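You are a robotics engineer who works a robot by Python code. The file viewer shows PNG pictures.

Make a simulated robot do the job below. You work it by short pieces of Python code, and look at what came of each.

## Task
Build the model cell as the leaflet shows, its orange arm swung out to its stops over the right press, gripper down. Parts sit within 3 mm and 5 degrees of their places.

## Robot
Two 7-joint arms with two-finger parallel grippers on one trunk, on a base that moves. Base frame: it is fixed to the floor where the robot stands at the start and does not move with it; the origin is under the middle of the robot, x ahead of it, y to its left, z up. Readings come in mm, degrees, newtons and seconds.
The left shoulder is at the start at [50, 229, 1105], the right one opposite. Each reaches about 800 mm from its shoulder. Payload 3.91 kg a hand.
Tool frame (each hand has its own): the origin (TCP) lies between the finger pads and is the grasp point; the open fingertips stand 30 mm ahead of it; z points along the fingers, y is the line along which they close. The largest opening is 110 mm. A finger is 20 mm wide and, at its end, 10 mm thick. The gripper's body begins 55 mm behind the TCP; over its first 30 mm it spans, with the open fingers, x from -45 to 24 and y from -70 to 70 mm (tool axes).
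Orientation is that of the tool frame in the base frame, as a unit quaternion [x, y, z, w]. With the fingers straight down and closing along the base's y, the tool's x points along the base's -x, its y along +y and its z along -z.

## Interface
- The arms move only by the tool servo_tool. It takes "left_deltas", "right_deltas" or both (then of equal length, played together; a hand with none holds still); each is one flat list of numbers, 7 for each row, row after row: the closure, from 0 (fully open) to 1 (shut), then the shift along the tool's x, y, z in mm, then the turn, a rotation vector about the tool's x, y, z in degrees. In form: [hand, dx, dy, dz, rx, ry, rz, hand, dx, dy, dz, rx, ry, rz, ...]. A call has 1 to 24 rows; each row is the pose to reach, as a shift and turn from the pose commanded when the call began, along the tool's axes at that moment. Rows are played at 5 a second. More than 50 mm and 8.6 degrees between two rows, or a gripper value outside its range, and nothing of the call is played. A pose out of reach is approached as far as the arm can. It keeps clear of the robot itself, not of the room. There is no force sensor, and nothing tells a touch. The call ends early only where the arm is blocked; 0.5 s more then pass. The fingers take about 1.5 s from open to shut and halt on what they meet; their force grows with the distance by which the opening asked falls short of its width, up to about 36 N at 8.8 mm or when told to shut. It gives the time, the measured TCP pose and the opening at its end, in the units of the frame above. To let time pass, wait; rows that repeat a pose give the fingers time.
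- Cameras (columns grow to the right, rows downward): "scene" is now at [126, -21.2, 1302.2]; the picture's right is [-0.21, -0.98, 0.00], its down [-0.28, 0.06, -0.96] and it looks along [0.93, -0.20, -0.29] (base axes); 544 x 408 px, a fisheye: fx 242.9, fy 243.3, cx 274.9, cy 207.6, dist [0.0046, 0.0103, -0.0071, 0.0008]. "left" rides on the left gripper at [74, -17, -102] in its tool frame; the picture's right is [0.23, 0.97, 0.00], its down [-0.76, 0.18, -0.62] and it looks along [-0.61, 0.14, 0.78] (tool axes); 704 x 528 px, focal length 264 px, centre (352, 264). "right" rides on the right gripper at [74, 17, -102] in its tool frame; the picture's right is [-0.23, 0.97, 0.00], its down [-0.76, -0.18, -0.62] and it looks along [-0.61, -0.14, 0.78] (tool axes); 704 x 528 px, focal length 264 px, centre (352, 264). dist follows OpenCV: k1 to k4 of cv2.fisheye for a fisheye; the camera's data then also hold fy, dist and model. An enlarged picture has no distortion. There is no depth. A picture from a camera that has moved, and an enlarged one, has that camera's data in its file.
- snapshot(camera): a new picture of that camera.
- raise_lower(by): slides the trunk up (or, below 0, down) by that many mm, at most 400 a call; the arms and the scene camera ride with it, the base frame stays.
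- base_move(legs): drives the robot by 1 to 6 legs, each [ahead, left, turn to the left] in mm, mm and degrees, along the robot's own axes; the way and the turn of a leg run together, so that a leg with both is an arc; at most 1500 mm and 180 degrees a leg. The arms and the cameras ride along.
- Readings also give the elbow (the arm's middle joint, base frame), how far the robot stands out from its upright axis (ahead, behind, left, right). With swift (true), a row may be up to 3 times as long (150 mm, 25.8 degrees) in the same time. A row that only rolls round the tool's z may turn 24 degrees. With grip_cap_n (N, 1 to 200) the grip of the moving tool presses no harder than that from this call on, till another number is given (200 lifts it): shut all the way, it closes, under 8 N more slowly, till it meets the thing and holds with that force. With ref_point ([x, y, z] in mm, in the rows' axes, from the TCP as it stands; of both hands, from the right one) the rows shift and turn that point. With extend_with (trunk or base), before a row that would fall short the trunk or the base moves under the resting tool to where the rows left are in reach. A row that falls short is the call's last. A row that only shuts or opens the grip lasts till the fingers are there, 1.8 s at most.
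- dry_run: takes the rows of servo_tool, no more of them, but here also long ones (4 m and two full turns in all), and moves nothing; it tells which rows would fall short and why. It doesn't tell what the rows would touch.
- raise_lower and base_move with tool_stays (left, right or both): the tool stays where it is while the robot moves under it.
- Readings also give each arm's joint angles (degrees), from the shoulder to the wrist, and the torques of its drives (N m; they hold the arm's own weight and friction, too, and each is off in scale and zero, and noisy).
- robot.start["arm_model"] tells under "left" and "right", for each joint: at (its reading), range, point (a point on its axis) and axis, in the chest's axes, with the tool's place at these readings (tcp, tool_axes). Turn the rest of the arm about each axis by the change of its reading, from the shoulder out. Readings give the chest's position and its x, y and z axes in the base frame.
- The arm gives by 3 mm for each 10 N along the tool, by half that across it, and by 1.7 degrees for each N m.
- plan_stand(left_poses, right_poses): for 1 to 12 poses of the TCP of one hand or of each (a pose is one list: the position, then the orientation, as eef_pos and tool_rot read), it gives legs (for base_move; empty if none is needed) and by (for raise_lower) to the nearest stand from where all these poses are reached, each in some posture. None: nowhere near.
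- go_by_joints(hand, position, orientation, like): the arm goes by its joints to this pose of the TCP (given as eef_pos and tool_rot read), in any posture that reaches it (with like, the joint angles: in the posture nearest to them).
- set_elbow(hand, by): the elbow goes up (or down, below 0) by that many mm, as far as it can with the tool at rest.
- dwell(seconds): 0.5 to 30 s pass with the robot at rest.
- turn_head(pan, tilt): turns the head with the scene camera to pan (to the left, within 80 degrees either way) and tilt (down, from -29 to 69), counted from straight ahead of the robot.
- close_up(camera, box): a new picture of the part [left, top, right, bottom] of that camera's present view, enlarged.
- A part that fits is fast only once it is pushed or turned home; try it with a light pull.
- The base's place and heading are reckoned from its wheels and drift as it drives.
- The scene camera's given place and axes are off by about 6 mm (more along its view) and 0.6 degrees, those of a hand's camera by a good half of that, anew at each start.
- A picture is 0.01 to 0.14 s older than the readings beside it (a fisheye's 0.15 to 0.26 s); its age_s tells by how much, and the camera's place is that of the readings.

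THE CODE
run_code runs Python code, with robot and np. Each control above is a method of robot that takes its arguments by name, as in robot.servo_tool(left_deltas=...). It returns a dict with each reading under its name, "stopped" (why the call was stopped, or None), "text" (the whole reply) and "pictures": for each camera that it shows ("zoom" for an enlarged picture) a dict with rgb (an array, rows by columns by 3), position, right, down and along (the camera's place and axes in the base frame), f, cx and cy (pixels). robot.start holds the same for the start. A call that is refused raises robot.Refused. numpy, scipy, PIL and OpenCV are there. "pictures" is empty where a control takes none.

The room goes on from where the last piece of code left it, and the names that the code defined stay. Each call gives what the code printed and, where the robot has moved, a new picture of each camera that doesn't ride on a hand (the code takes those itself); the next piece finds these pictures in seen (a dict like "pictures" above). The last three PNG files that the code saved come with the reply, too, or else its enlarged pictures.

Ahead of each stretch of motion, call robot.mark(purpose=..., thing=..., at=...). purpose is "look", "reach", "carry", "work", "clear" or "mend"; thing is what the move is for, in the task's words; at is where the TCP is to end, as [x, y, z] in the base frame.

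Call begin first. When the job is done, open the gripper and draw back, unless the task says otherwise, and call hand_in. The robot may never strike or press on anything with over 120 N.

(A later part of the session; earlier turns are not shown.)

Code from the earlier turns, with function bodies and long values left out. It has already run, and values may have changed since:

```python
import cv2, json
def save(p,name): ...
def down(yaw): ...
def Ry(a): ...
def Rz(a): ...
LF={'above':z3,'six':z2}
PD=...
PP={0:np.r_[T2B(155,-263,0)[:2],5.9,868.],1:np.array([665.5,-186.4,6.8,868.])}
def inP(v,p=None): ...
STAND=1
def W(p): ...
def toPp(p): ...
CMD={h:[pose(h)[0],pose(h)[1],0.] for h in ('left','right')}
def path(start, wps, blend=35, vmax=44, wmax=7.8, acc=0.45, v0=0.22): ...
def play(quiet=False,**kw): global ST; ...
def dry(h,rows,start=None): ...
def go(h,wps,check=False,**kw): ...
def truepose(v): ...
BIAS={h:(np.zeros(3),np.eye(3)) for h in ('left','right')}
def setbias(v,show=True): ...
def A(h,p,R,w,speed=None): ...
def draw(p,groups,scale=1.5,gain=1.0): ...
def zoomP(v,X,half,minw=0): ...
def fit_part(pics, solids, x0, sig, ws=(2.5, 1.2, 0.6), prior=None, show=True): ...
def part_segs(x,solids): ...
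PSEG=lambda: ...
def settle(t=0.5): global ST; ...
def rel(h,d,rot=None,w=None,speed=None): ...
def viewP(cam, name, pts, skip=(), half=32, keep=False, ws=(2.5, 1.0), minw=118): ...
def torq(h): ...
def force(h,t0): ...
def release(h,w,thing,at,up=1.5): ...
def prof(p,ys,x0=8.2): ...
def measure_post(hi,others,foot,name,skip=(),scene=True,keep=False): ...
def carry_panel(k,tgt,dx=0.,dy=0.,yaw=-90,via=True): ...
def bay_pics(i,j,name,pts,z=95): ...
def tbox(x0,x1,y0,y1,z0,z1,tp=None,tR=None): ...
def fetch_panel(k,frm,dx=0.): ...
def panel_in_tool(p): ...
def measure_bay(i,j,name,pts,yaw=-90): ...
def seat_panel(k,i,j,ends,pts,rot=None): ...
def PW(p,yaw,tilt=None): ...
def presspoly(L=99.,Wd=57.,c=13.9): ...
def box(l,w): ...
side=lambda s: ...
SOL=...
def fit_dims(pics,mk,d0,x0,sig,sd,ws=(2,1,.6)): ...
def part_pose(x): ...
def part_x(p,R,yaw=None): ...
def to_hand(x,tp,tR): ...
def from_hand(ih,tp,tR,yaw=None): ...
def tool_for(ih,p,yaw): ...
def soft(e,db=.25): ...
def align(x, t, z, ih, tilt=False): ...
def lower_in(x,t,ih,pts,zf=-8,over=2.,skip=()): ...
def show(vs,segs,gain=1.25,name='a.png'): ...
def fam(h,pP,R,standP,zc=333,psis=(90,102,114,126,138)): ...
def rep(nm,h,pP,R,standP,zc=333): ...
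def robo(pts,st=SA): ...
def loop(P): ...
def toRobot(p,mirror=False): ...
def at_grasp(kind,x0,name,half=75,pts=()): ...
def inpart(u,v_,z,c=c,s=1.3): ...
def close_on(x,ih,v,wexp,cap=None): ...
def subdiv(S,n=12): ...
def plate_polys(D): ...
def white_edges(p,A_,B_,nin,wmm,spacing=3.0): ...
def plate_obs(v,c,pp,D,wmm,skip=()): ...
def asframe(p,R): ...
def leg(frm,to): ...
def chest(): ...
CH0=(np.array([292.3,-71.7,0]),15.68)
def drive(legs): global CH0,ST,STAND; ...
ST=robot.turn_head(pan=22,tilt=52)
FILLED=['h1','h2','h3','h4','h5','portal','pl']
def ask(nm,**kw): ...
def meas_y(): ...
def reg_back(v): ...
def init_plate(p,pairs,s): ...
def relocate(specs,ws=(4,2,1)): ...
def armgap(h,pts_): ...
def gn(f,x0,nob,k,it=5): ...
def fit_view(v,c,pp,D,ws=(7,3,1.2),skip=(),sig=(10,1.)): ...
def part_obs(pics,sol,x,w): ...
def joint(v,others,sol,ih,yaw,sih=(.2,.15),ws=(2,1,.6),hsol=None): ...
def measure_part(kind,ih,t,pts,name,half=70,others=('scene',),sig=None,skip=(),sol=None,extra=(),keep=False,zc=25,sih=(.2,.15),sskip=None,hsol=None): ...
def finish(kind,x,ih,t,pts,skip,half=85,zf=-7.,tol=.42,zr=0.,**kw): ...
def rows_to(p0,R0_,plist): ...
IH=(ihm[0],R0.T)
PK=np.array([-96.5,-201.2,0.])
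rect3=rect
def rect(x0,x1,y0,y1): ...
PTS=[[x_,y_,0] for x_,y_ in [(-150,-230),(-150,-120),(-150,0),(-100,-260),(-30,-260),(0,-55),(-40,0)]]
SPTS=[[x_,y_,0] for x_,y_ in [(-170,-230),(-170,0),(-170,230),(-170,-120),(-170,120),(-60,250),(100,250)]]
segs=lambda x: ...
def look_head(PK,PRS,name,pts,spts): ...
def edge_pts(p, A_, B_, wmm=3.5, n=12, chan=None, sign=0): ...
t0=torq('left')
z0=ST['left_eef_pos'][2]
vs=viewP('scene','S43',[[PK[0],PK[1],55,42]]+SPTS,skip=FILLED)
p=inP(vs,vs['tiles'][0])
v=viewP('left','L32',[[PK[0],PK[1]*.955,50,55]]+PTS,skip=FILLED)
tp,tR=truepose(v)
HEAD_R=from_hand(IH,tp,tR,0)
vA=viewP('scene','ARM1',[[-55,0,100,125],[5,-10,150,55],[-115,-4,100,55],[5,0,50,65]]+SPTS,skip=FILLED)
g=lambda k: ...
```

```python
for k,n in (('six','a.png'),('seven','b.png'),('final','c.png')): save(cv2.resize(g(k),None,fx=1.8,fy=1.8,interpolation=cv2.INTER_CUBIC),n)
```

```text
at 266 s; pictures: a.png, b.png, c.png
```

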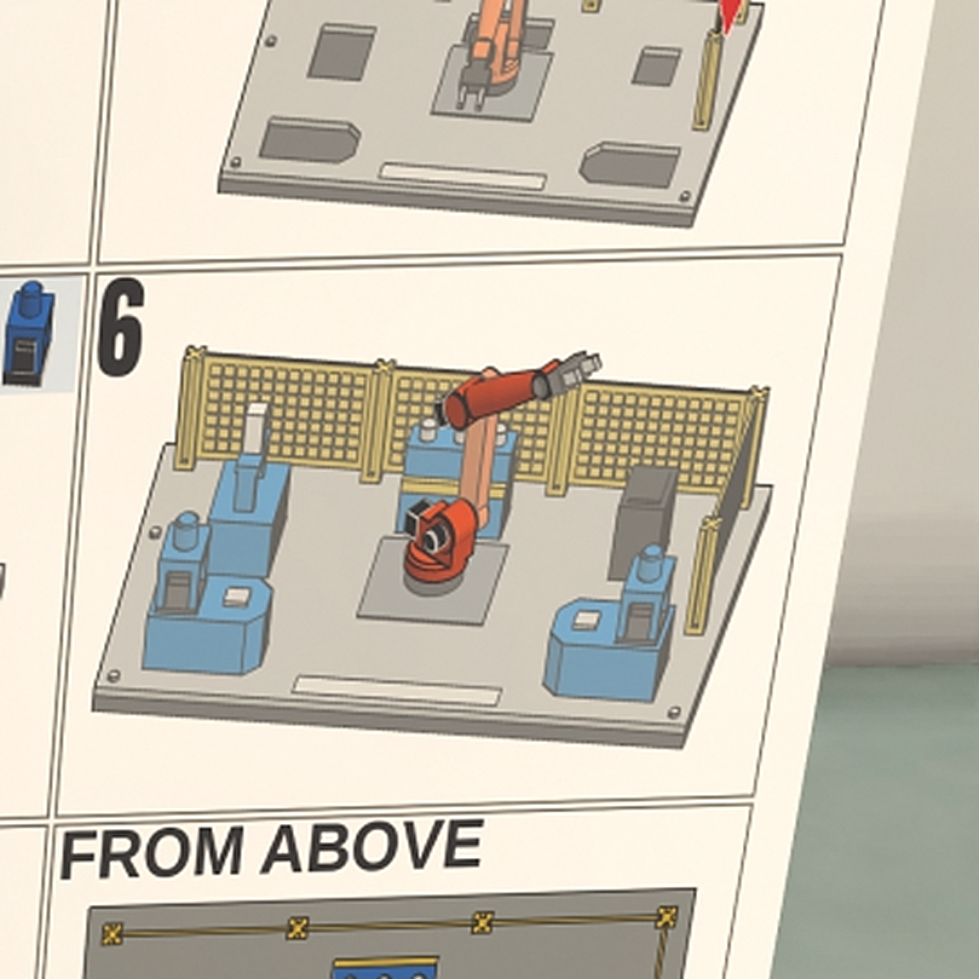

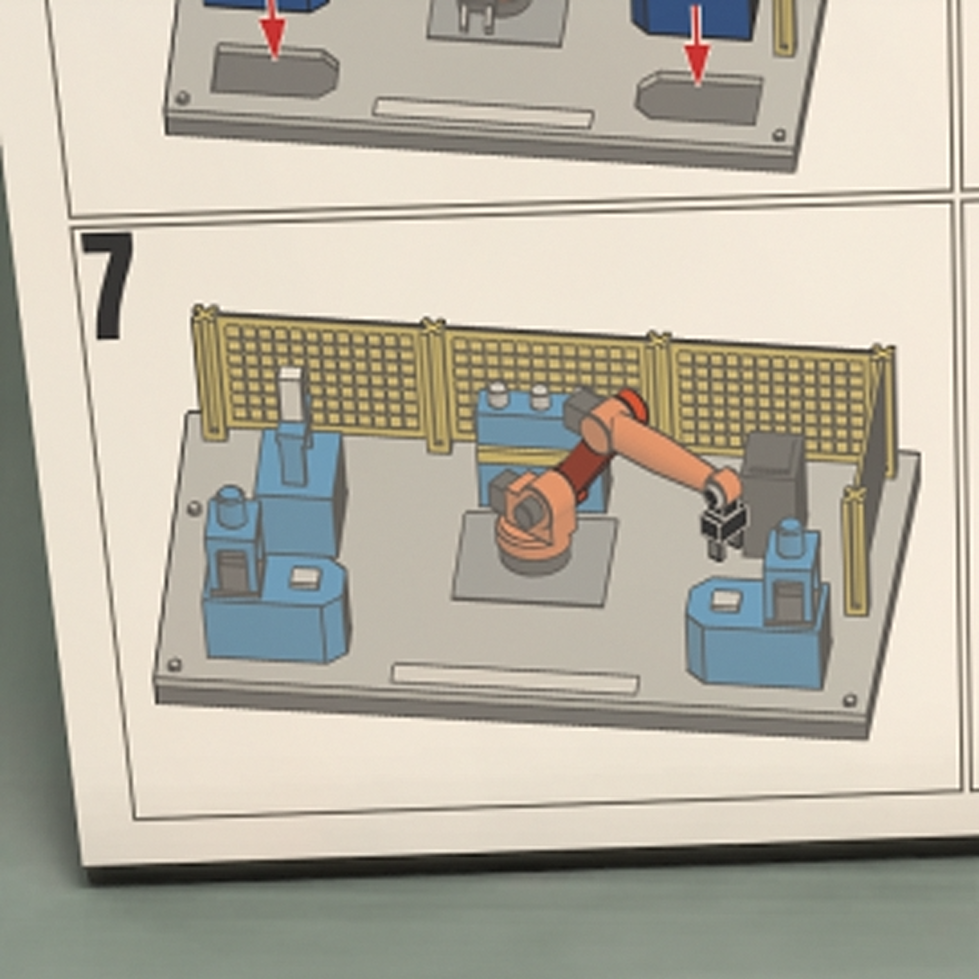

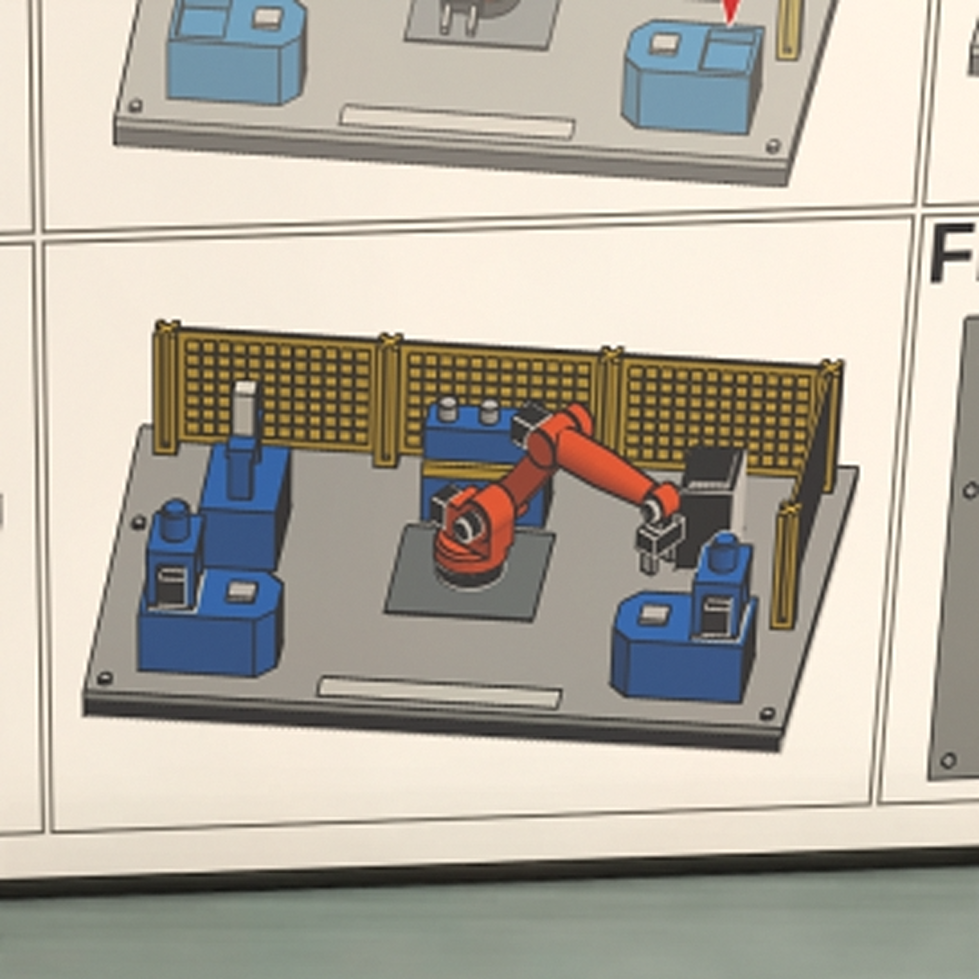

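```python
def mpt(az,r,z,lat=0): # model-arm plane point; az from -X towards -Y
    u=Rz(az)@[-1,0,0]; l=Rz(az)@[0,1,0]; return np.array([6.,0,0])+r*u+lat*l+[0,0,z]
def mR(az,lean,flip=False): # lean>0: fingers point outward (hand's body over the model's base)
    R=Rz(az)@Ry(lean)@down(0)
    return R@Rz(180) if flip else R
print(mR(0,30)[:,2], mR(0,0)[:,0])
for SC in [(-480,-40,0),(-470,30,-15),(-480,80,0)]:
    print('stand',SC)
    rep('pocket','left',[-96.5,201.4,90],0,SC); rep('pocket hi','left',[-96.5,201.4,200],0,SC)
    for h in ('left','right'):
        for nm,pt,R in [('g0',mpt(0,130,110),mR(0,-25)),('g6',mpt(56,105,255),mR(56,37)),('g7',mpt(56,125,225),mR(56,-38)),('e0',mpt(56,-8,175,-12),mR(56,25)),('e1',mpt(56,90,135,-12),mR(56,-25))]:
            rep(h[0]+' '+nm,h,pt,R,SC)
```

```text
[-0.5   0.   -0.87] [-1.  0.  0.]
stand (-480, -40, 0)
pocket       d=338 psi90 m24 [  80   61  -89  120  -98   86 -120] | psi114 m15 [ 116   53 -132  120  -87   65 -119]
pocket hi    d=339 psi90 m20 [ 100   61  -91  120  -81   95 -120] | psi102 m6 [ -60  121   66  120  -76   84 -122]
l g0         d=299 psi90 m15 [  85   23  -97  129 -123   93  -73] | psi114 m15 [ 107   17 -116  129 -114   74  -63]
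l g6         d=483 psi90 m38 [ 97  19 -86  83 -52  77 -61] | psi114 m37 [ 113   16 -110   83  -30   67  -73]
l g7         d=494 psi114 m5 [ 109  -14 -101   80  -90  110  -36] | psi138 m4 [ 124  -19 -116   80  -72   95  -38]
l e0         d=510 psi90 m31 [ 91  23 -90  74 -65  84 -73] | psi114 m33 [ 106   20 -114   74  -44   72  -82]
l e1         d=487 psi90 m8 [  88   -4  -92   82 -108  107  -41] | psi114 m17 [ 103   -6 -109   82  -90   91  -38]
r g0         d=355 psi-138 m16 [ 123   -7 -124  117  -99   56  -56] | psi-114 m25 [ 105    2 -111  117 -109   76  -61]
r g6         d=526 
r g7         d=311 psi-138 m3 [ 145   29 -144  126  -72   15 -160] | psi-126 m4 [ -44  143   46  126  -84   26 -153]
r e0         d=598 psi-126 m1 [ 101  -21 -121   31  -59  107  171]
r e1         d=372 psi-138 m8 [ 127   19 -139  113  -75   24 -158] | psi-114 m18 [ 110   31 -118  113  -92   45 -154]
stand (-470, 30, -15)
pocket       d=274 psi90 m10 [  75   72  -86  134 -100   86 -103] | psi114 m3 [ 127   62 -144  134  -92   64 -100]
pocket hi    d=274 psi90 m10 [ 106   72  -95  134  -79   94 -103] | psi102 m10 [ -44  112   52  134  -74   83 -105]
l g0         d=290 psi90 m13 [  85   22  -97  131 -120  100  -57] | psi114 m13 [ 107   16 -115  131 -111   80  -48]
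l g6         d=445 psi90 m45 [ 98  30 -87  94 -56  70 -47] | psi114 m34 [ 117   27 -113   94  -34   57  -61]
l g7         d=499 psi114 m2 [ 109  -10 -103   78  -85  113  -27] | psi138 m8 [ 123  -15 -119   78  -67   98  -31]
l e0         d=461 psi90 m37 [ 92  37 -90  90 -68  78 -59] | psi114 m28 [ 111   33 -119   90  -47   63  -68]
l e1         d=480 psi90 m5 [  88    3  -92   84 -104  110  -29] | psi114 m21 [ 103    0 -110   84  -86   94  -28]
r g0         d=348 psi-138 m15 [ 123   -8 -123  118 -104   51  -65] | psi-114 m25 [ 105    2 -111  118 -112   71  -72]
r g6         d=541 psi-138 m3 [ 121  -13 -123   63  -51  110  169]
r g7         d=354 psi-138 m7 [ 139   25 -140  117  -34   18  152]
r e0         d=610 
r e1         d=406 
stand (-480, 80, 0)
pocket       d=354 psi90 m27 [  84   39  -93  117  -97   86 -102] | psi114 m26 [ 108   33 -121  117  -85   65 -102]
pocket hi    d=355 psi90 m20 [  96   39  -86  117  -82   95 -102] | psi114 m27 [ 121   35 -115  117  -69   75 -107]
l g0         d=386 psi90 m21 [  85    0  -96  109 -120   94  -70] | psi114 m18 [ 104   -5 -110  109 -107   76  -62]
l g6         d=539 psi90 m20 [ 97  -3 -86  64 -54  77 -59] | psi114 m19 [ 109   -4 -105   64  -31   68  -69]
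l g7         d=593 
l e0         d=552 psi90 m26 [ 91   3 -89  59 -66  82 -69] | psi114 m24 [ 103    1 -111   59  -43   72  -77]
l e1         d=577 
r g0         d=275 psi-138 m10 [ 127   12 -135  134 -113   52  -55] | psi-114 m10 [ 108   25 -119  134 -117   73  -65]
r g6         d=474 
r g7         d=308 psi-138 m7 [-21 140  12 127 -25  18 136] | psi-114 m1 [-33 120  33 127 -67  34 171]
r e0         d=540 psi-138 m1 [ 114   -1 -132   63  -50   93  171]
r e1         d=352
at 266 s; pictures: none, as the robot has not moved
```

```python
release('left',60,'press head on the right press',[-96,-200,200],up=4.0)
xh1=np.array([224.7,363.3,-22,0,0,0,54.8]); gp=np.array([224.7,363.3,28.]); R0=down(180)@Ry(20)
BIAS['left']=(np.array([0.,0.,3.]),np.eye(3))
wps=[rel('left',[0,0,25],speed=18),rel('left',[-3,0,100]),A('left',[-70,-140,258],down(165)@Ry(17),60),A('left',[50,60,258],down(112)@Ry(9),60),A('left',[215,345,190],down(58),60),A('left',gp+[0,0,70],54.8,60),A('left',gp,54.8,60,16)]
rows=path(CMD['left'],wps,blend=[10,40,60,80,60,10]); d=dry('left',rows)
for r in rows: print(toPp(r[0]).round(0),end=' ')
```

```text
dry left 27 every row is in reach
[ -99. -200.  101.] [ -99. -200.  122.] [-101. -199.  160.] [ -94. -186.  200.] [ -80. -159.  232.] [ -63. -128.  250.] [ -46. -101.  255.] [-29. -72. 255.] [-11. -42. 255.] [  6. -13. 255.] [ 23.  16. 254.] [ 41.  45. 253.] [ 60.  78. 249.] [ 82. 115. 242.] [104. 153. 233.] [125. 190. 224.] [147. 227. 215.] [168. 265. 206.] [190. 302. 197.] [209. 335. 180.] [220. 354. 143.] [223. 361. 107.] [225. 363.  88.] [225. 363.  72.] [225. 363.  56.] [225. 363.  40.] [225. 363.  25.]
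at 267 s; pictures: scene
```

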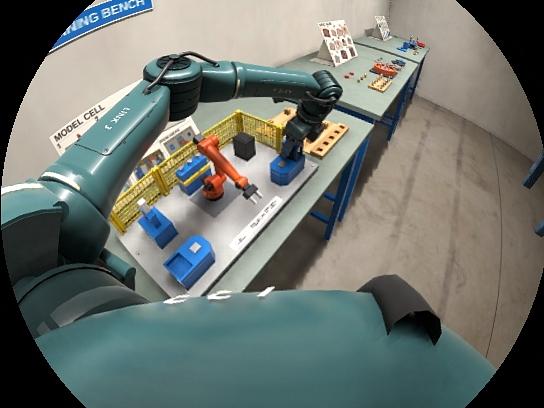

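```python
play(left=rows[:3],quiet=True) if False else None
robot.mark(purpose='reach',thing='last press head',at=W(gp).tolist())
play(left=rows); settle()
SOL['head']=[(box(46,36),0,13,'dark',SOL['head'][0][4]),(box(45,35),49,58,'blue',SOL['head'][1][4])]
x,IH,v,c=at_grasp('head',xh1,'L33',half=55)
vs=viewP('scene','S44',[[PK[0],PK[1],65,55],[-96.5,195,48,55]]+SPTS,skip=FILLED); p=inP(vs,vs['tiles'][0])
save(np.hstack([draw(p,[(part_segs(HEAD_R,SOL['head']),(255,0,0))],1.4,1.5),draw(inP(vs,vs['tiles'][1]),[(rect3(-96.5,201.4,47,37,48),(255,0,0))],1.4,1.2)]),'b.png')
```

```text
left P [224.7 365.2  27.7] err [-0.2  1.9  2.7] [0.1  0.06 0.51] w 60.4 q [  94.  126. -113.   99.  -96.   71.  -75.] chest z 1206.7 t 273.3
part [225.21 362.13 -20.92   0.3   -0.29   0.03  54.8 ] sd [0.05 0.07 0.14 0.06 0.08 0.11] [(5, -0.03), (3, 0.2), (14, -0.11), (5, -0.14), (14, 0.09), (3, 0.19), (4, -0.71), (13, 0.0), (8, 0.49), (3, -0.25)]
tcp [224.74 362.94  28.97] part-tcp [  0.47  -0.81 -49.89] turn 0.031165489991163052 in hand [ 0.4  -0.95 49.89] [-0.18 -0.29  0.48]
S44 dn [ 0.49 -0.26  0.62 -0.01  0.04  0.05] 140 0.04 ['out']
at 274 s; pictures: scene, a.png, b.png
```

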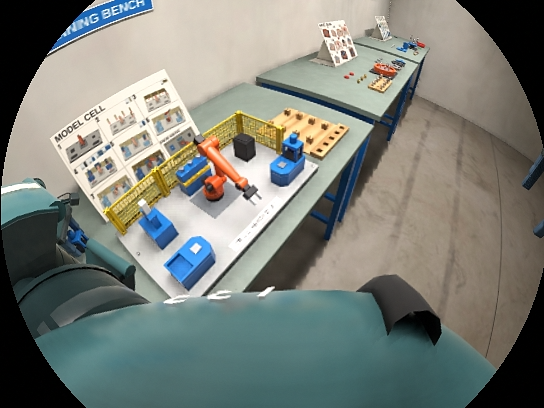

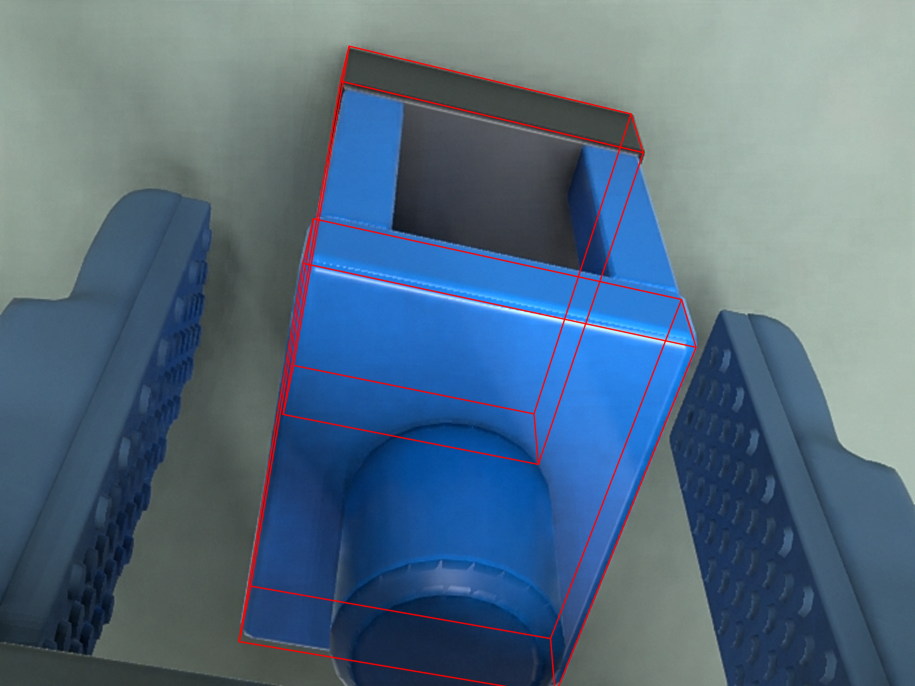

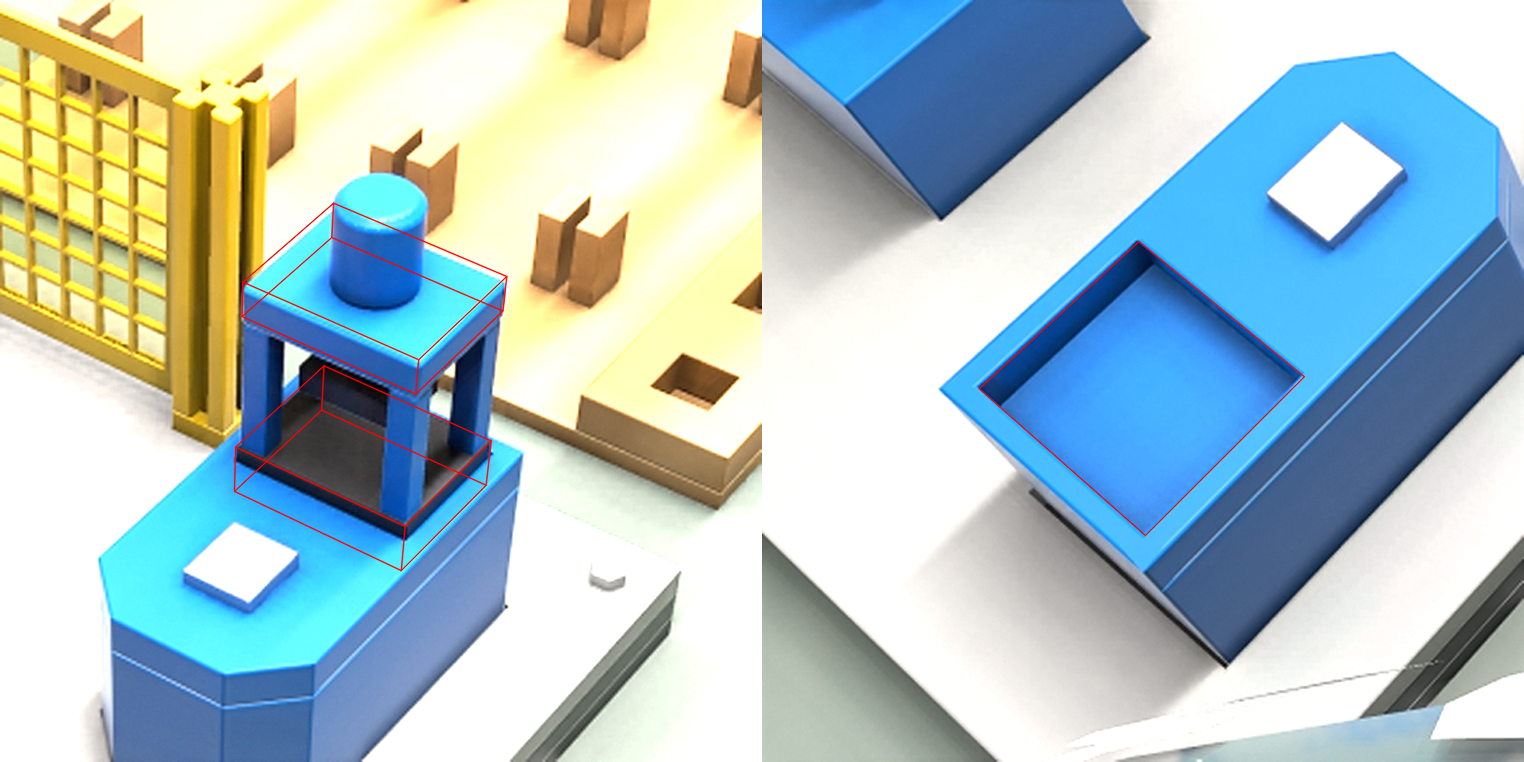

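```python
SOL['head']=[(box(46,36),0,13,'dark',SOL['head'][0][4]),(box(46,36),47,56.3,'blue',SOL['head'][1][4])]
play(left=[rel('left',[0.35,-0.6,0]),rel('left',[0.35,-0.6,0],w=0)]); settle()
x,IHm,v,c=at_grasp('head',np.r_[x[:2],-22,0,0,0,54.8],'L34',half=55); tp,tR=truepose(v)
for SC in [(-480,-40,0),(-470,-70,0),(-480,-90,5)]:
    print('stand',SC)
    rep('pocket','left',[-96.5,201.4,90],0,SC); rep('pocket hi','left',[-96.5,201.4,230],0,SC); h='left'
    for nm,pt,R in [('g0',mpt(0,130,110),mR(0,-19)),('g6',mpt(56,105,255),mR(56,43)),('g7',mpt(56,125,225),mR(56,-32)),('e0',mpt(56,-8,175,-12),mR(56,30)),('e1',mpt(56,90,135,-12),mR(56,-20))]:
        rep(h[0]+' '+nm,h,pt,R,SC)
```

```text
left P [224.8 364.9  28. ] err [-0.4  2.2  3. ] [-0.06  0.1   0.51] w 34.8 q [  94.  126. -113.   99.  -96.   71.  -75.] chest z 1206.7 t 274.6
part [224.61 362.84 -21.3    0.07   0.33   0.34  54.8 ] sd [0.06 0.08 0.14 0.07 0.07 0.14] [(5, 0.06), (2, 0.51), (14, 0.05), (5, -0.24), (6, -0.08), (3, -0.1), (4, -0.01), (13, -0.05), (8, -0.2), (3, 0.22)]
tcp [224.81 363.05  28.98] part-tcp [ -0.2   -0.21 -50.28] turn 0.34436314519020794 in hand [ 0.29 -0.06 50.28] [0.05 0.33 0.18]
stand (-480, -40, 0)
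pocket       d=338 psi90 m24 [  80   61  -89  120  -98   86 -120] | psi114 m15 [ 116   53 -132  120  -87   65 -119]
pocket hi    d=345 psi90 m18 [ 106   60  -91  119  -77   97 -120] | psi102 m11 [ -55  122   66  119  -71   87 -123]
l g0         d=312 psi90 m18 [  86   24  -95  126 -116   91  -77] | psi114 m18 [ 108   18 -115  126 -107   71  -69]
l g6         d=484 psi90 m40 [ 96  20 -87  83 -47  75 -64] | psi114 m36 [ 112   18 -111   83  -24   66  -78]
l g7         d=490 psi102 m2 [103 -10 -93  81 -95 113 -37] | psi126 m10 [ 118  -13 -108   81  -77   98  -38]
l e0         d=516 psi90 m32 [ 91  23 -90  73 -60  83 -76] | psi114 m32 [ 105   20 -115   73  -39   72  -86]
l e1         d=484 psi90 m11 [  88   -1  -92   83 -105  104  -41] | psi114 m19 [ 104   -4 -109   83  -86   88  -40]
stand (-470, -70, 0)
pocket       d=331 psi90 m22 [  78   67  -87  122  -98   86 -125] | psi114 m10 [ 120   59 -137  122  -87   65 -124]
pocket hi    d=338 psi90 m18 [ 109   66  -95  120  -77   97 -125] | psi102 m18 [ -48  117   59  120  -71   87 -128]
l g0         d=286 psi90 m12 [  86   30  -96  132 -117   91  -78] | psi114 m12 [ 109   24 -117  132 -109   70  -69]
l g6         d=465 psi90 m40 [ 96  26 -87  88 -46  75 -65] | psi114 m35 [ 114   23 -112   88  -24   65  -79]
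l g7         d=461 psi102 m1 [103  -5 -93  90 -94 114 -33] | psi126 m15 [ 120   -8 -109   90  -77   96  -35]
l e0         d=500 psi90 m32 [ 91  29 -90  78 -60  83 -77] | psi114 m31 [ 107   26 -116   78  -40   71  -87]
l e1         d=457 psi90 m11 [  88    4  -92   91 -104  104  -39] | psi114 m24 [ 105    1 -110   91  -87   87  -37]
stand (-480, -90, 5)
pocket       d=362 psi90 m29 [  80   60  -89  115  -97   86 -130] | psi114 m16 [ 115   53 -131  115  -85   65 -130]
pocket hi    d=369 psi90 m18 [ 105   60  -92  113  -78   97 -131] | psi102 m10 [ -56  123   65  113  -72   87 -133]
l g0         d=303 psi90 m16 [  86   29  -95  128 -116   88  -85] | psi114 m16 [ 108   23 -117  128 -108   68  -76]
l g6         d=489 psi90 m36 [ 96  20 -87  81 -45  79 -70] | psi114 m36 [ 112   18 -111   81  -24   70  -83]
l g7         d=469 psi102 m3 [103  -7 -93  87 -96 112 -39] | psi126 m13 [ 119  -10 -108   87  -79   95  -40]
l e0         d=528 psi90 m28 [ 91  22 -90  68 -60  87 -83] | psi114 m32 [ 104   19 -115   68  -39   76  -92]
l e1         d=471 psi90 m12 [  88    1  -92   87 -106  103  -45] | psi114 m21 [ 104   -2 -109   87  -88   86  -43]
at 275 s; pictures: scene, a.png
```

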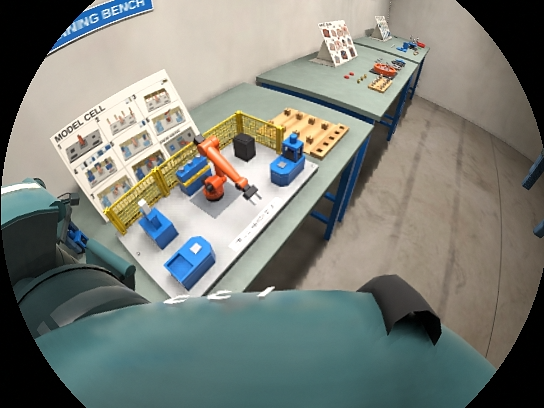

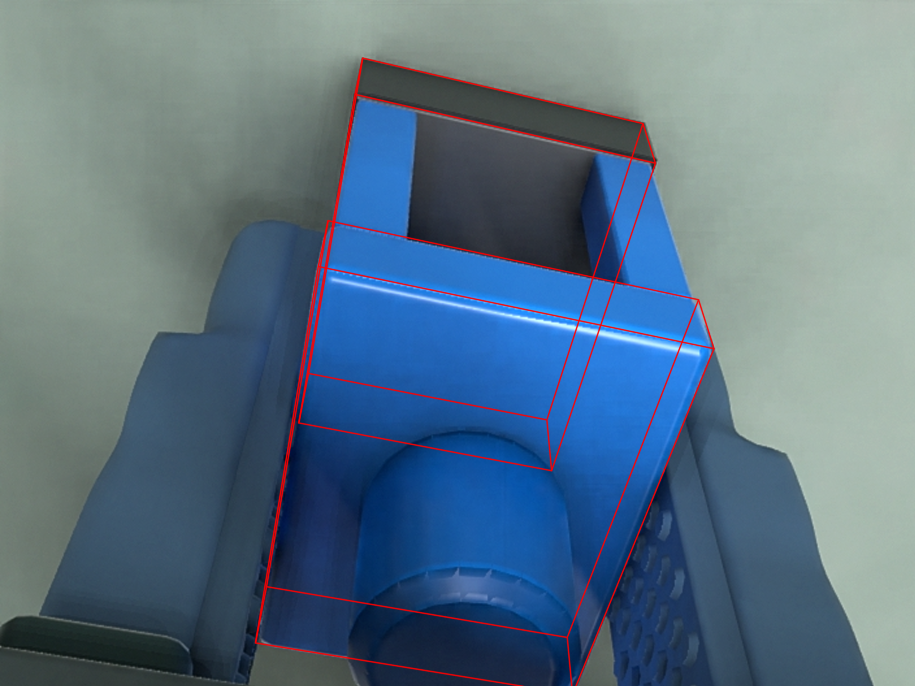

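```python
IH=(np.array([0.2,0,50.4]),down(0).T)
c_,a_=CH0; S0=np.r_[toPp(c_)[:2],a_-PP[STAND][2]]; print(S0)
SC=np.array([-480.,-55,0]); LG=leg(S0,SC); print(LG)
def along(S0,LG,s):
    th=LG[2]*s; ch=Rz(th/2)[:2,:2]@np.array(LG[:2])*s*np.sinc(np.radians(th)/2/np.pi); return np.r_[S0[:2]+Rz(S0[2])[:2,:2]@ch,S0[2]+th]
rr=Rz(-S0[2])[:2,:2]@(toPp(CMD['right'][0])[:2]-S0[:2])
for s in np.linspace(0,1,6):
    b=along(S0,LG,s); print(b.round(0),'left',(b[:2]+Rz(b[2])[:2,:2]@[335,350]).round(0),'right',(b[:2]+Rz(b[2])[:2,:2]@rr).round(0))
cp=np.r_[S0[:2]+Rz(S0[2])[:2,:2]@[335,350],225]
rep('carry','left',cp,S0[2],S0)
wps=[rel('left',[0,0,25],speed=16),rel('left',[-5,-5,135]),A('left',[120,230,222],-10,0),A('left',cp,S0[2],0)]
rows=path(CMD['left'],wps,blend=[10,50,80]); d=dry('left',rows)
for r in rows: print(toPp(r[0]).round(0),end=' ')
```

```text
[-417.87  333.91  -75.69]
[204.0681342376298, -371.6727367928824, 75.69015346754807]
[-418.  334.  -76.] left [ 4. 96.] right [-620. -144.]
[-471.  269.  -61.] left [ -2. 149.] right [-542. -245.]
[-506.  191.  -45.] left [-22. 199.] right [-440. -323.]
[-520.  108.  -30.] left [-54. 241.] right [-321. -371.]
[-511.   24.  -15.] left [-96. 274.] right [-194. -387.]
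[-480.  -55.    0.] left [-145.  295.] right [ -67. -369.]
carry        d=320 psi90 m18 [ 142   81 -129  124  -77   97 -138] | psi102 m20 [ -12  108   20  124  -71   86 -141]
dry left 22 every row is in reach
[225. 363.  40.] [225. 362.  57.] [223. 361.  91.] [219. 356. 134.] [210. 344. 159.] [201. 333. 170.] [190. 319. 178.] [178. 303. 185.] [166. 288. 192.] [153. 273. 199.] [141. 257. 204.] [129. 242. 209.] [116. 226. 213.] [103. 211. 216.] [ 89. 195. 219.] [ 76. 179. 220.] [ 62. 163. 220.] [ 49. 147. 221.] [ 35. 131. 221.] [ 21. 116. 222.] [ 10. 102. 222.] [  4.  96. 222.]
at 275 s; pictures: scene
```

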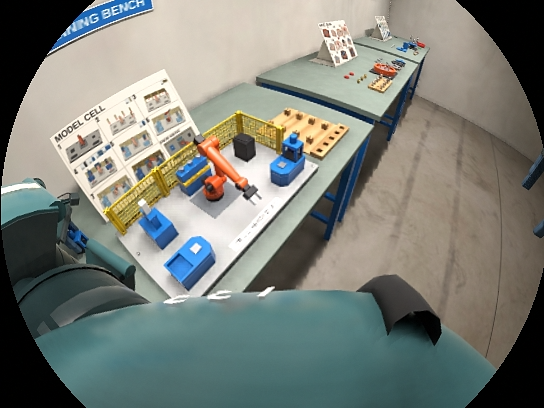

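```python
cp=np.r_[S0[:2]+Rz(S0[2])[:2,:2]@[360,305],245]; print(cp); rep('carry','left',cp,S0[2],S0)
wps=[rel('left',[0,0,25],speed=16),rel('left',[-5,-5,135]),A('left',[110,220,235],-10,0),A('left',cp,S0[2],0)]
robot.mark(purpose='carry',thing='press head to the left press',at=W([-96.5,201.4,90]).tolist())
go('left',wps,blend=[10,50,80],check=True)
drive([LG]); ST=robot.turn_head(pan=10,tilt=46); settle()
full=robot.snapshot(camera='left')['pictures']['left']; save(full['rgb'],'a.png')
```

```text
[-33.36  60.47 245.  ]
carry        d=335 psi90 m17 [ 120   72 -103  121  -74   98 -131] | psi102 m13 [ 146   67 -134  121  -69   88 -134]
left P [-33.1  59.6 245.5] err [ 0.4 -0.8  3.5] [-0.04 -0.25  0.32] w 34.9 q [  88.   71.  -67.  121.  -79.  108. -128.] chest z 1205.5 t 279.9
stopped None [195.4, -291.2, 8.0] [191.8, -289.7, 1206.8] []
left P [-131.6  277.5  246.5] err [-1.   1.9  4.5] [ 0.01 -0.11  0.56] w 34.9 q [  88.   71.  -67.  121.  -79.  108. -128.] chest z 1206.8 t 283.8
right P [ -46.7 -341.4  301.9] err [-0.6 -1.6  1.6] [-0.08  0.24  0.19] w 108.3 q [102.  63. -76. 105. -77. 112. 144.] chest z 1206.8 t 283.8
at 285 s; pictures: scene, a.png
```

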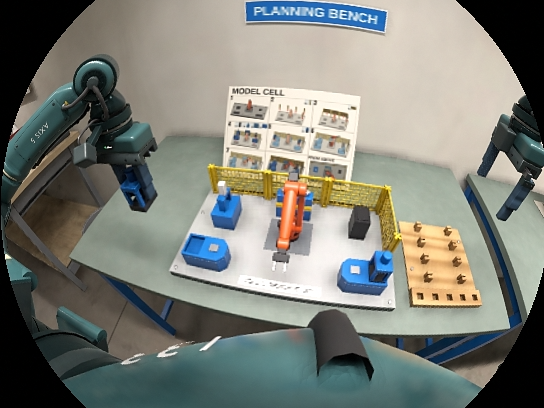

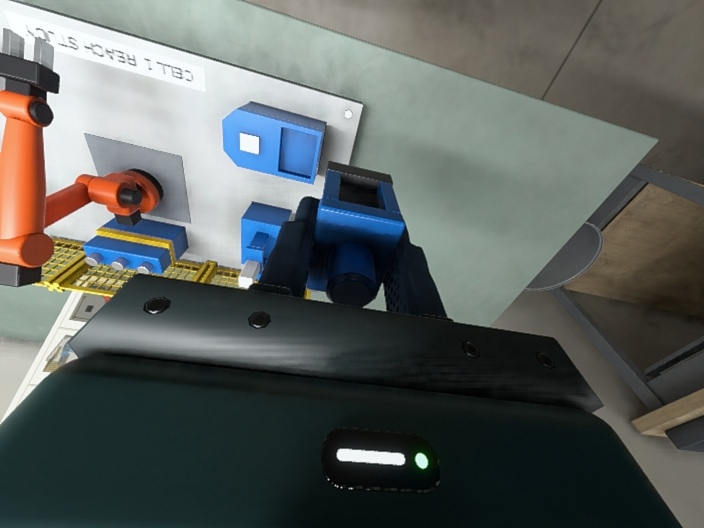

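```python
hx,hy=PD['hx'],PD['hy']
vs=dict(cam='scene',stand=STAND,full=robot.snapshot(camera='scene')['pictures']['scene'],name='S45',st=ST,tiles=[])
p=zoomP(vs,[-20,0,0],330)
save(draw(p,[(PSEG(),(255,0,0))],2.4,1.1),'a.png')
```

```text
at 285 s; pictures: a.png
```

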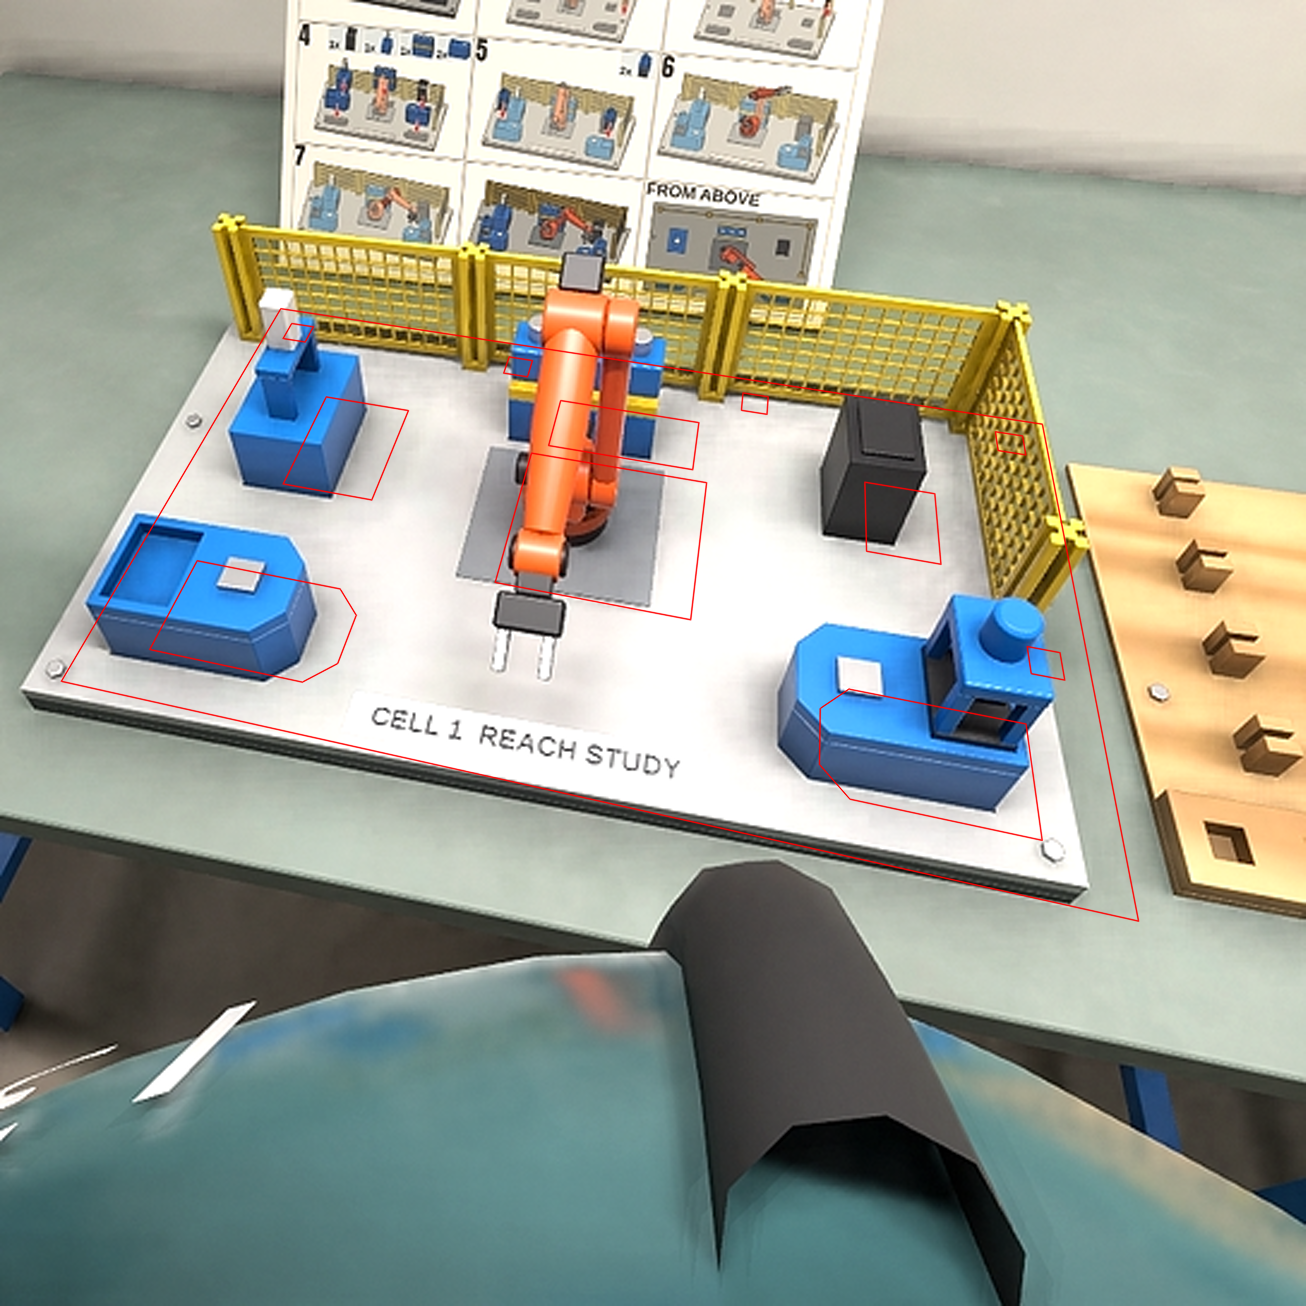

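```python
init_plate(p,[((-hx,hy),(21,690)),((-hx,-hy),(1088,886)),((PD['m0'],PD['m2']),(457,575)),((PD['m0'],-PD['m2']),(650,604))],2.4)
SP4=[[x_,y_,0] for x_,y_ in [(-150,-230),(-150,0),(-150,230),(-150,-120),(-150,120),(-60,255),(60,255),(-20,50),(-20,-50)]]
LP4=[[x_,y_,0] for x_,y_ in [(-150,240),(-150,150),(-150,60),(-100,260),(-20,50),(30,50),(-40,-20)]]
vs2,sp=relocate([('scene','S46',SP4),('left','L35',LP4)])
vS,vL=vs2; setbias(vL)
AS=[zoomP(vS,X,h) for X,h in (([-55,0,100],125),([5,-10,155],50),([-120,-4,100],50),([5,0,50],60))]
AL=[zoomP(vL,X,h) for X,h in (([-50,0,100],190),([5,-10,155],60),([-120,-4,100],60),([5,0,50],70))]
save(draw(AS[0],[(PSEG(),(255,0,0))],2.0,1.1),'a.png'); save(draw(AL[0],[(PSEG(),(255,0,0))],1.8,1.2),'b.png')
```

```text
[ 660.17 -177.75    7.04] [ 0.87  0.45  1.06 -0.42 -0.57  0.29 -1.36 -0.33]
S46 dn [ 0.47 -0.59  0.71  0.01 -0.04 -0.12] 138 0.05 ['mat', 'out']
L35 dn [-0.01  0.12  0.46  0.    0.12 -0.19] 93 0.03 ['mat', 'out']
plate [ 659.03 -178.23    6.85  871.54] [('S46', array([ 0.16,  0.07,  0.01, -0.01,  0.03,  0.04]), 138), ('L35', array([ 0.15, -0.04,  0.14,  0.  ,  0.03, -0.03]), 93)]
stand [-477.19  -54.97    0.96]
true [-122.75  255.32  245.93] bias [-0.39 -0.72  3.93] [ 0.15 -0.14  0.44]
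at 285 s; pictures: a.png, b.png
```

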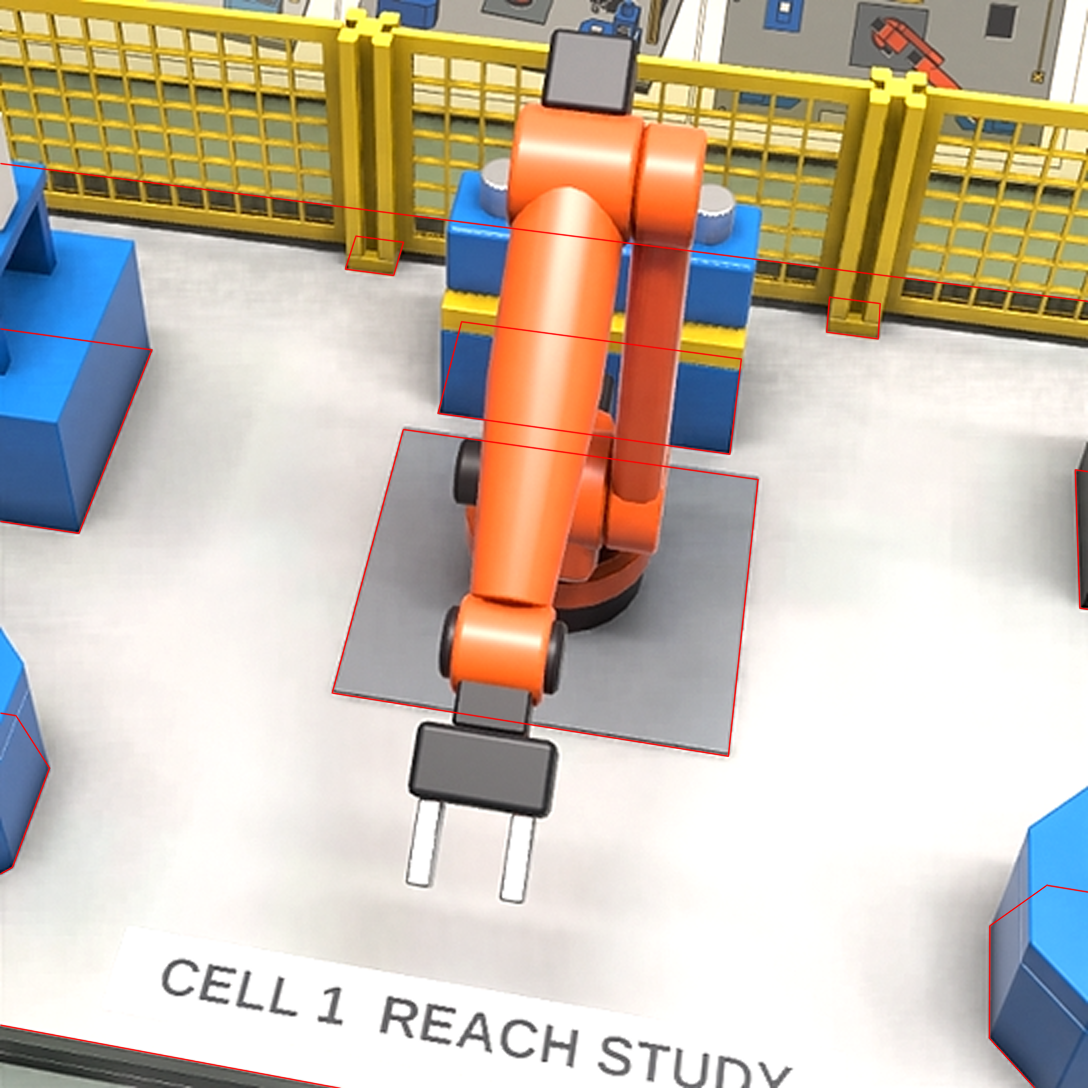

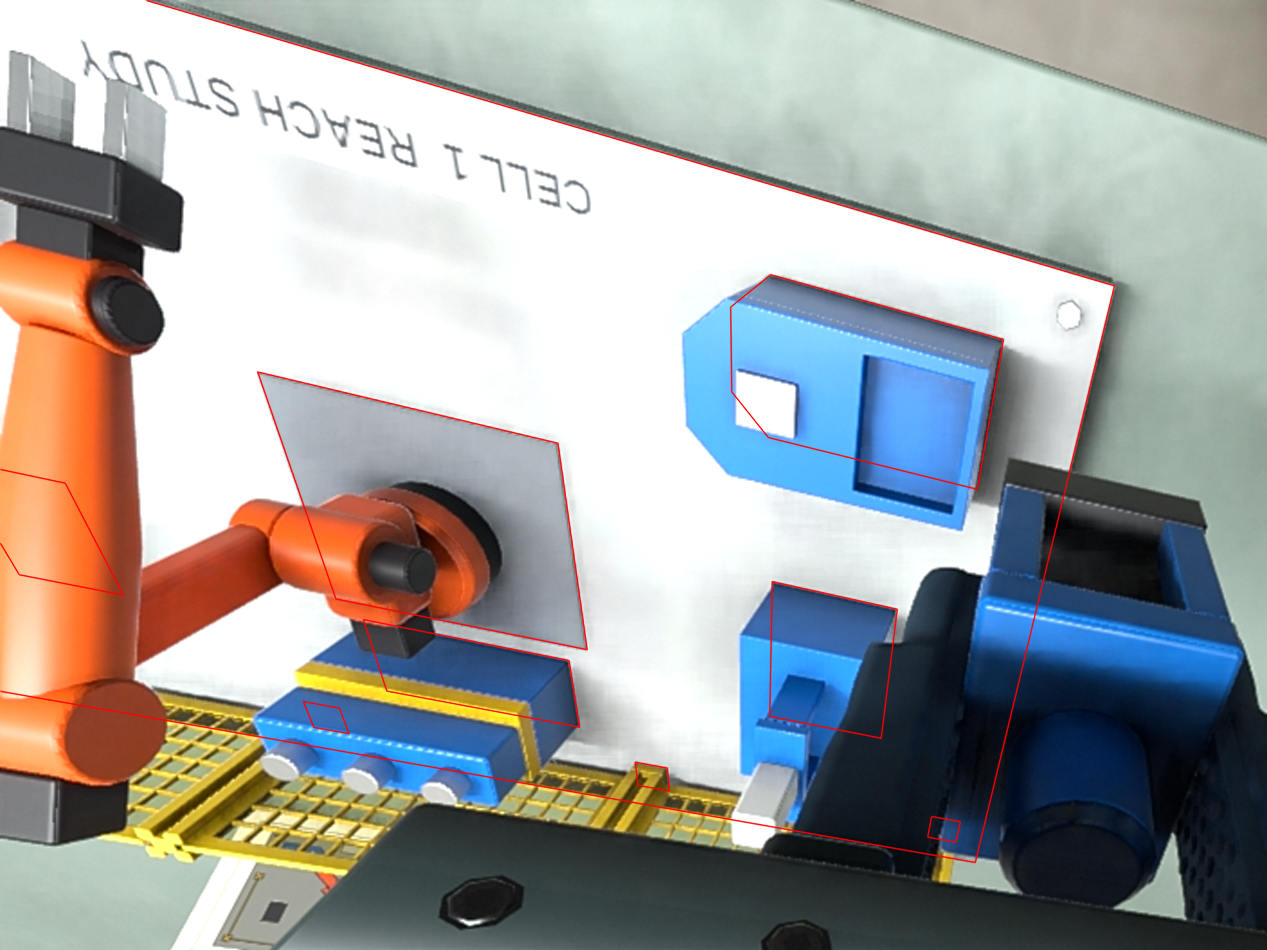

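```python
pz=zoomP(vL,[-96.5,190,48],55)
PRESS_L=fit_part([pz],SOL['press'],np.array([-96.7,174.6,-6.9,0,0,0,-90.]),[1,1,.3,.1,.1,.5],ws=(2,1,.6))
PK=np.array([-96.6,201.4,0.])
for nm,a,b in (('near',[-120.1,187,48.1],[-120.1,216,48.1]),('far',[-73.1,187,48.1],[-73.1,216,48.1]),('left',[-116,219.9,48.1],[-78,219.9,48.1]),('right',[-116,182.9,48.1],[-78,182.9,48.1])):
    q=edge_pts(pz,a,b,1.6,8); print(nm,q[:,0 if nm in('near','far') else 1].round(2))
save(draw(pz,[(list(part_segs(PRESS_L,SOL['press']))+rect3(*PK[:2],47,37,48.1),(255,0,0))],1.5,1.0),'a.png')
```

```text
part [-96.1  174.51  -7.12   0.08   0.06  -0.13 -90.  ] sd [0.13 0.04 0.28 0.09 0.08 0.08] [(5, -0.35), (14, -0.02), (14, 0.01), (11, 0.2)]
near [-120.15 -120.32 -120.28 -120.28 -120.28 -120.27 -120.27 -120.27]
far [-72.78 -72.78 -72.77 -72.77 -72.76 -72.33 -72.75 -72.75]
left [220.37 220.36 220.34 220.37 220.36 220.35 220.33 220.16]
right [182.81 182.87 182.81 182.83 182.81 182.79 182.81 182.79]
at 285 s; pictures: a.png
```

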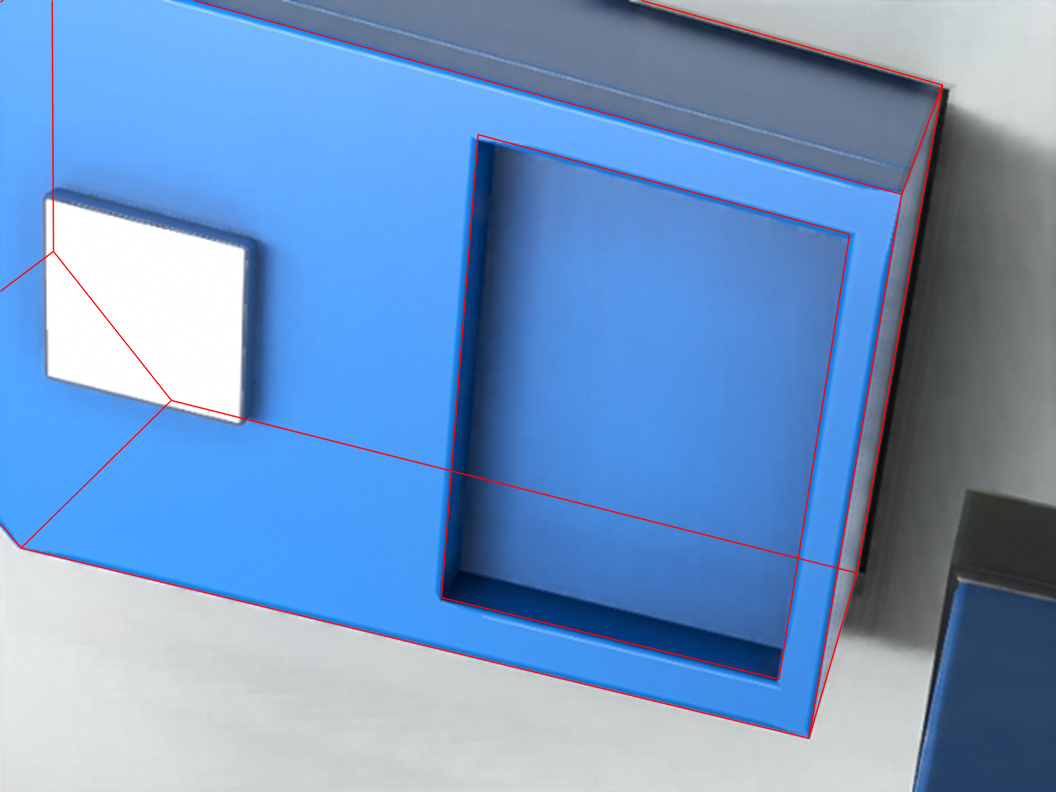

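```python
PK=np.array([-96.4,201.45,0.]); hp,hR=tool_for(IH,[*PK[:2],52.5],0)
robot.mark(purpose='carry',thing='press head to the left press',at=W(hp-[0,0,13]).tolist())
go('left',[A('left',hp+[0,0,55],hR,0),A('left',hp,hR,0,14)],blend=30,check=True); settle()
PTS=[[x_,y_,0] for x_,y_ in [(-150,240),(-150,170),(-150,100),(-120,260),(-60,260),(-20,55),(30,55)]]
xx,v,vs=look_head(PK,PRESS_L,'L36',PTS,SP4)
```

```text
left P [-94.  203.6 101.7] err [1.6 1.6 2.7] [0.27 0.   0.7 ] w 34.9 q [  72.   62.  -77.  120.  -99.   92. -124.] chest z 1206.8 t 287.4
L36 dn [ 0.7   0.45  0.98 -0.02  0.02  0.09] 57 0.08 ['mat', 'out']
head by hand camera [-95.89 202.66  52.89   0.22   0.11   0.22   0.  ] error [-0.51 -1.21]
L36s dn [ 0.26  0.11  0.07 -0.02  0.03  0.06] 117 0.07 ['mat', 'out']
at 288 s; pictures: scene, a.png, b.png, c.png
```

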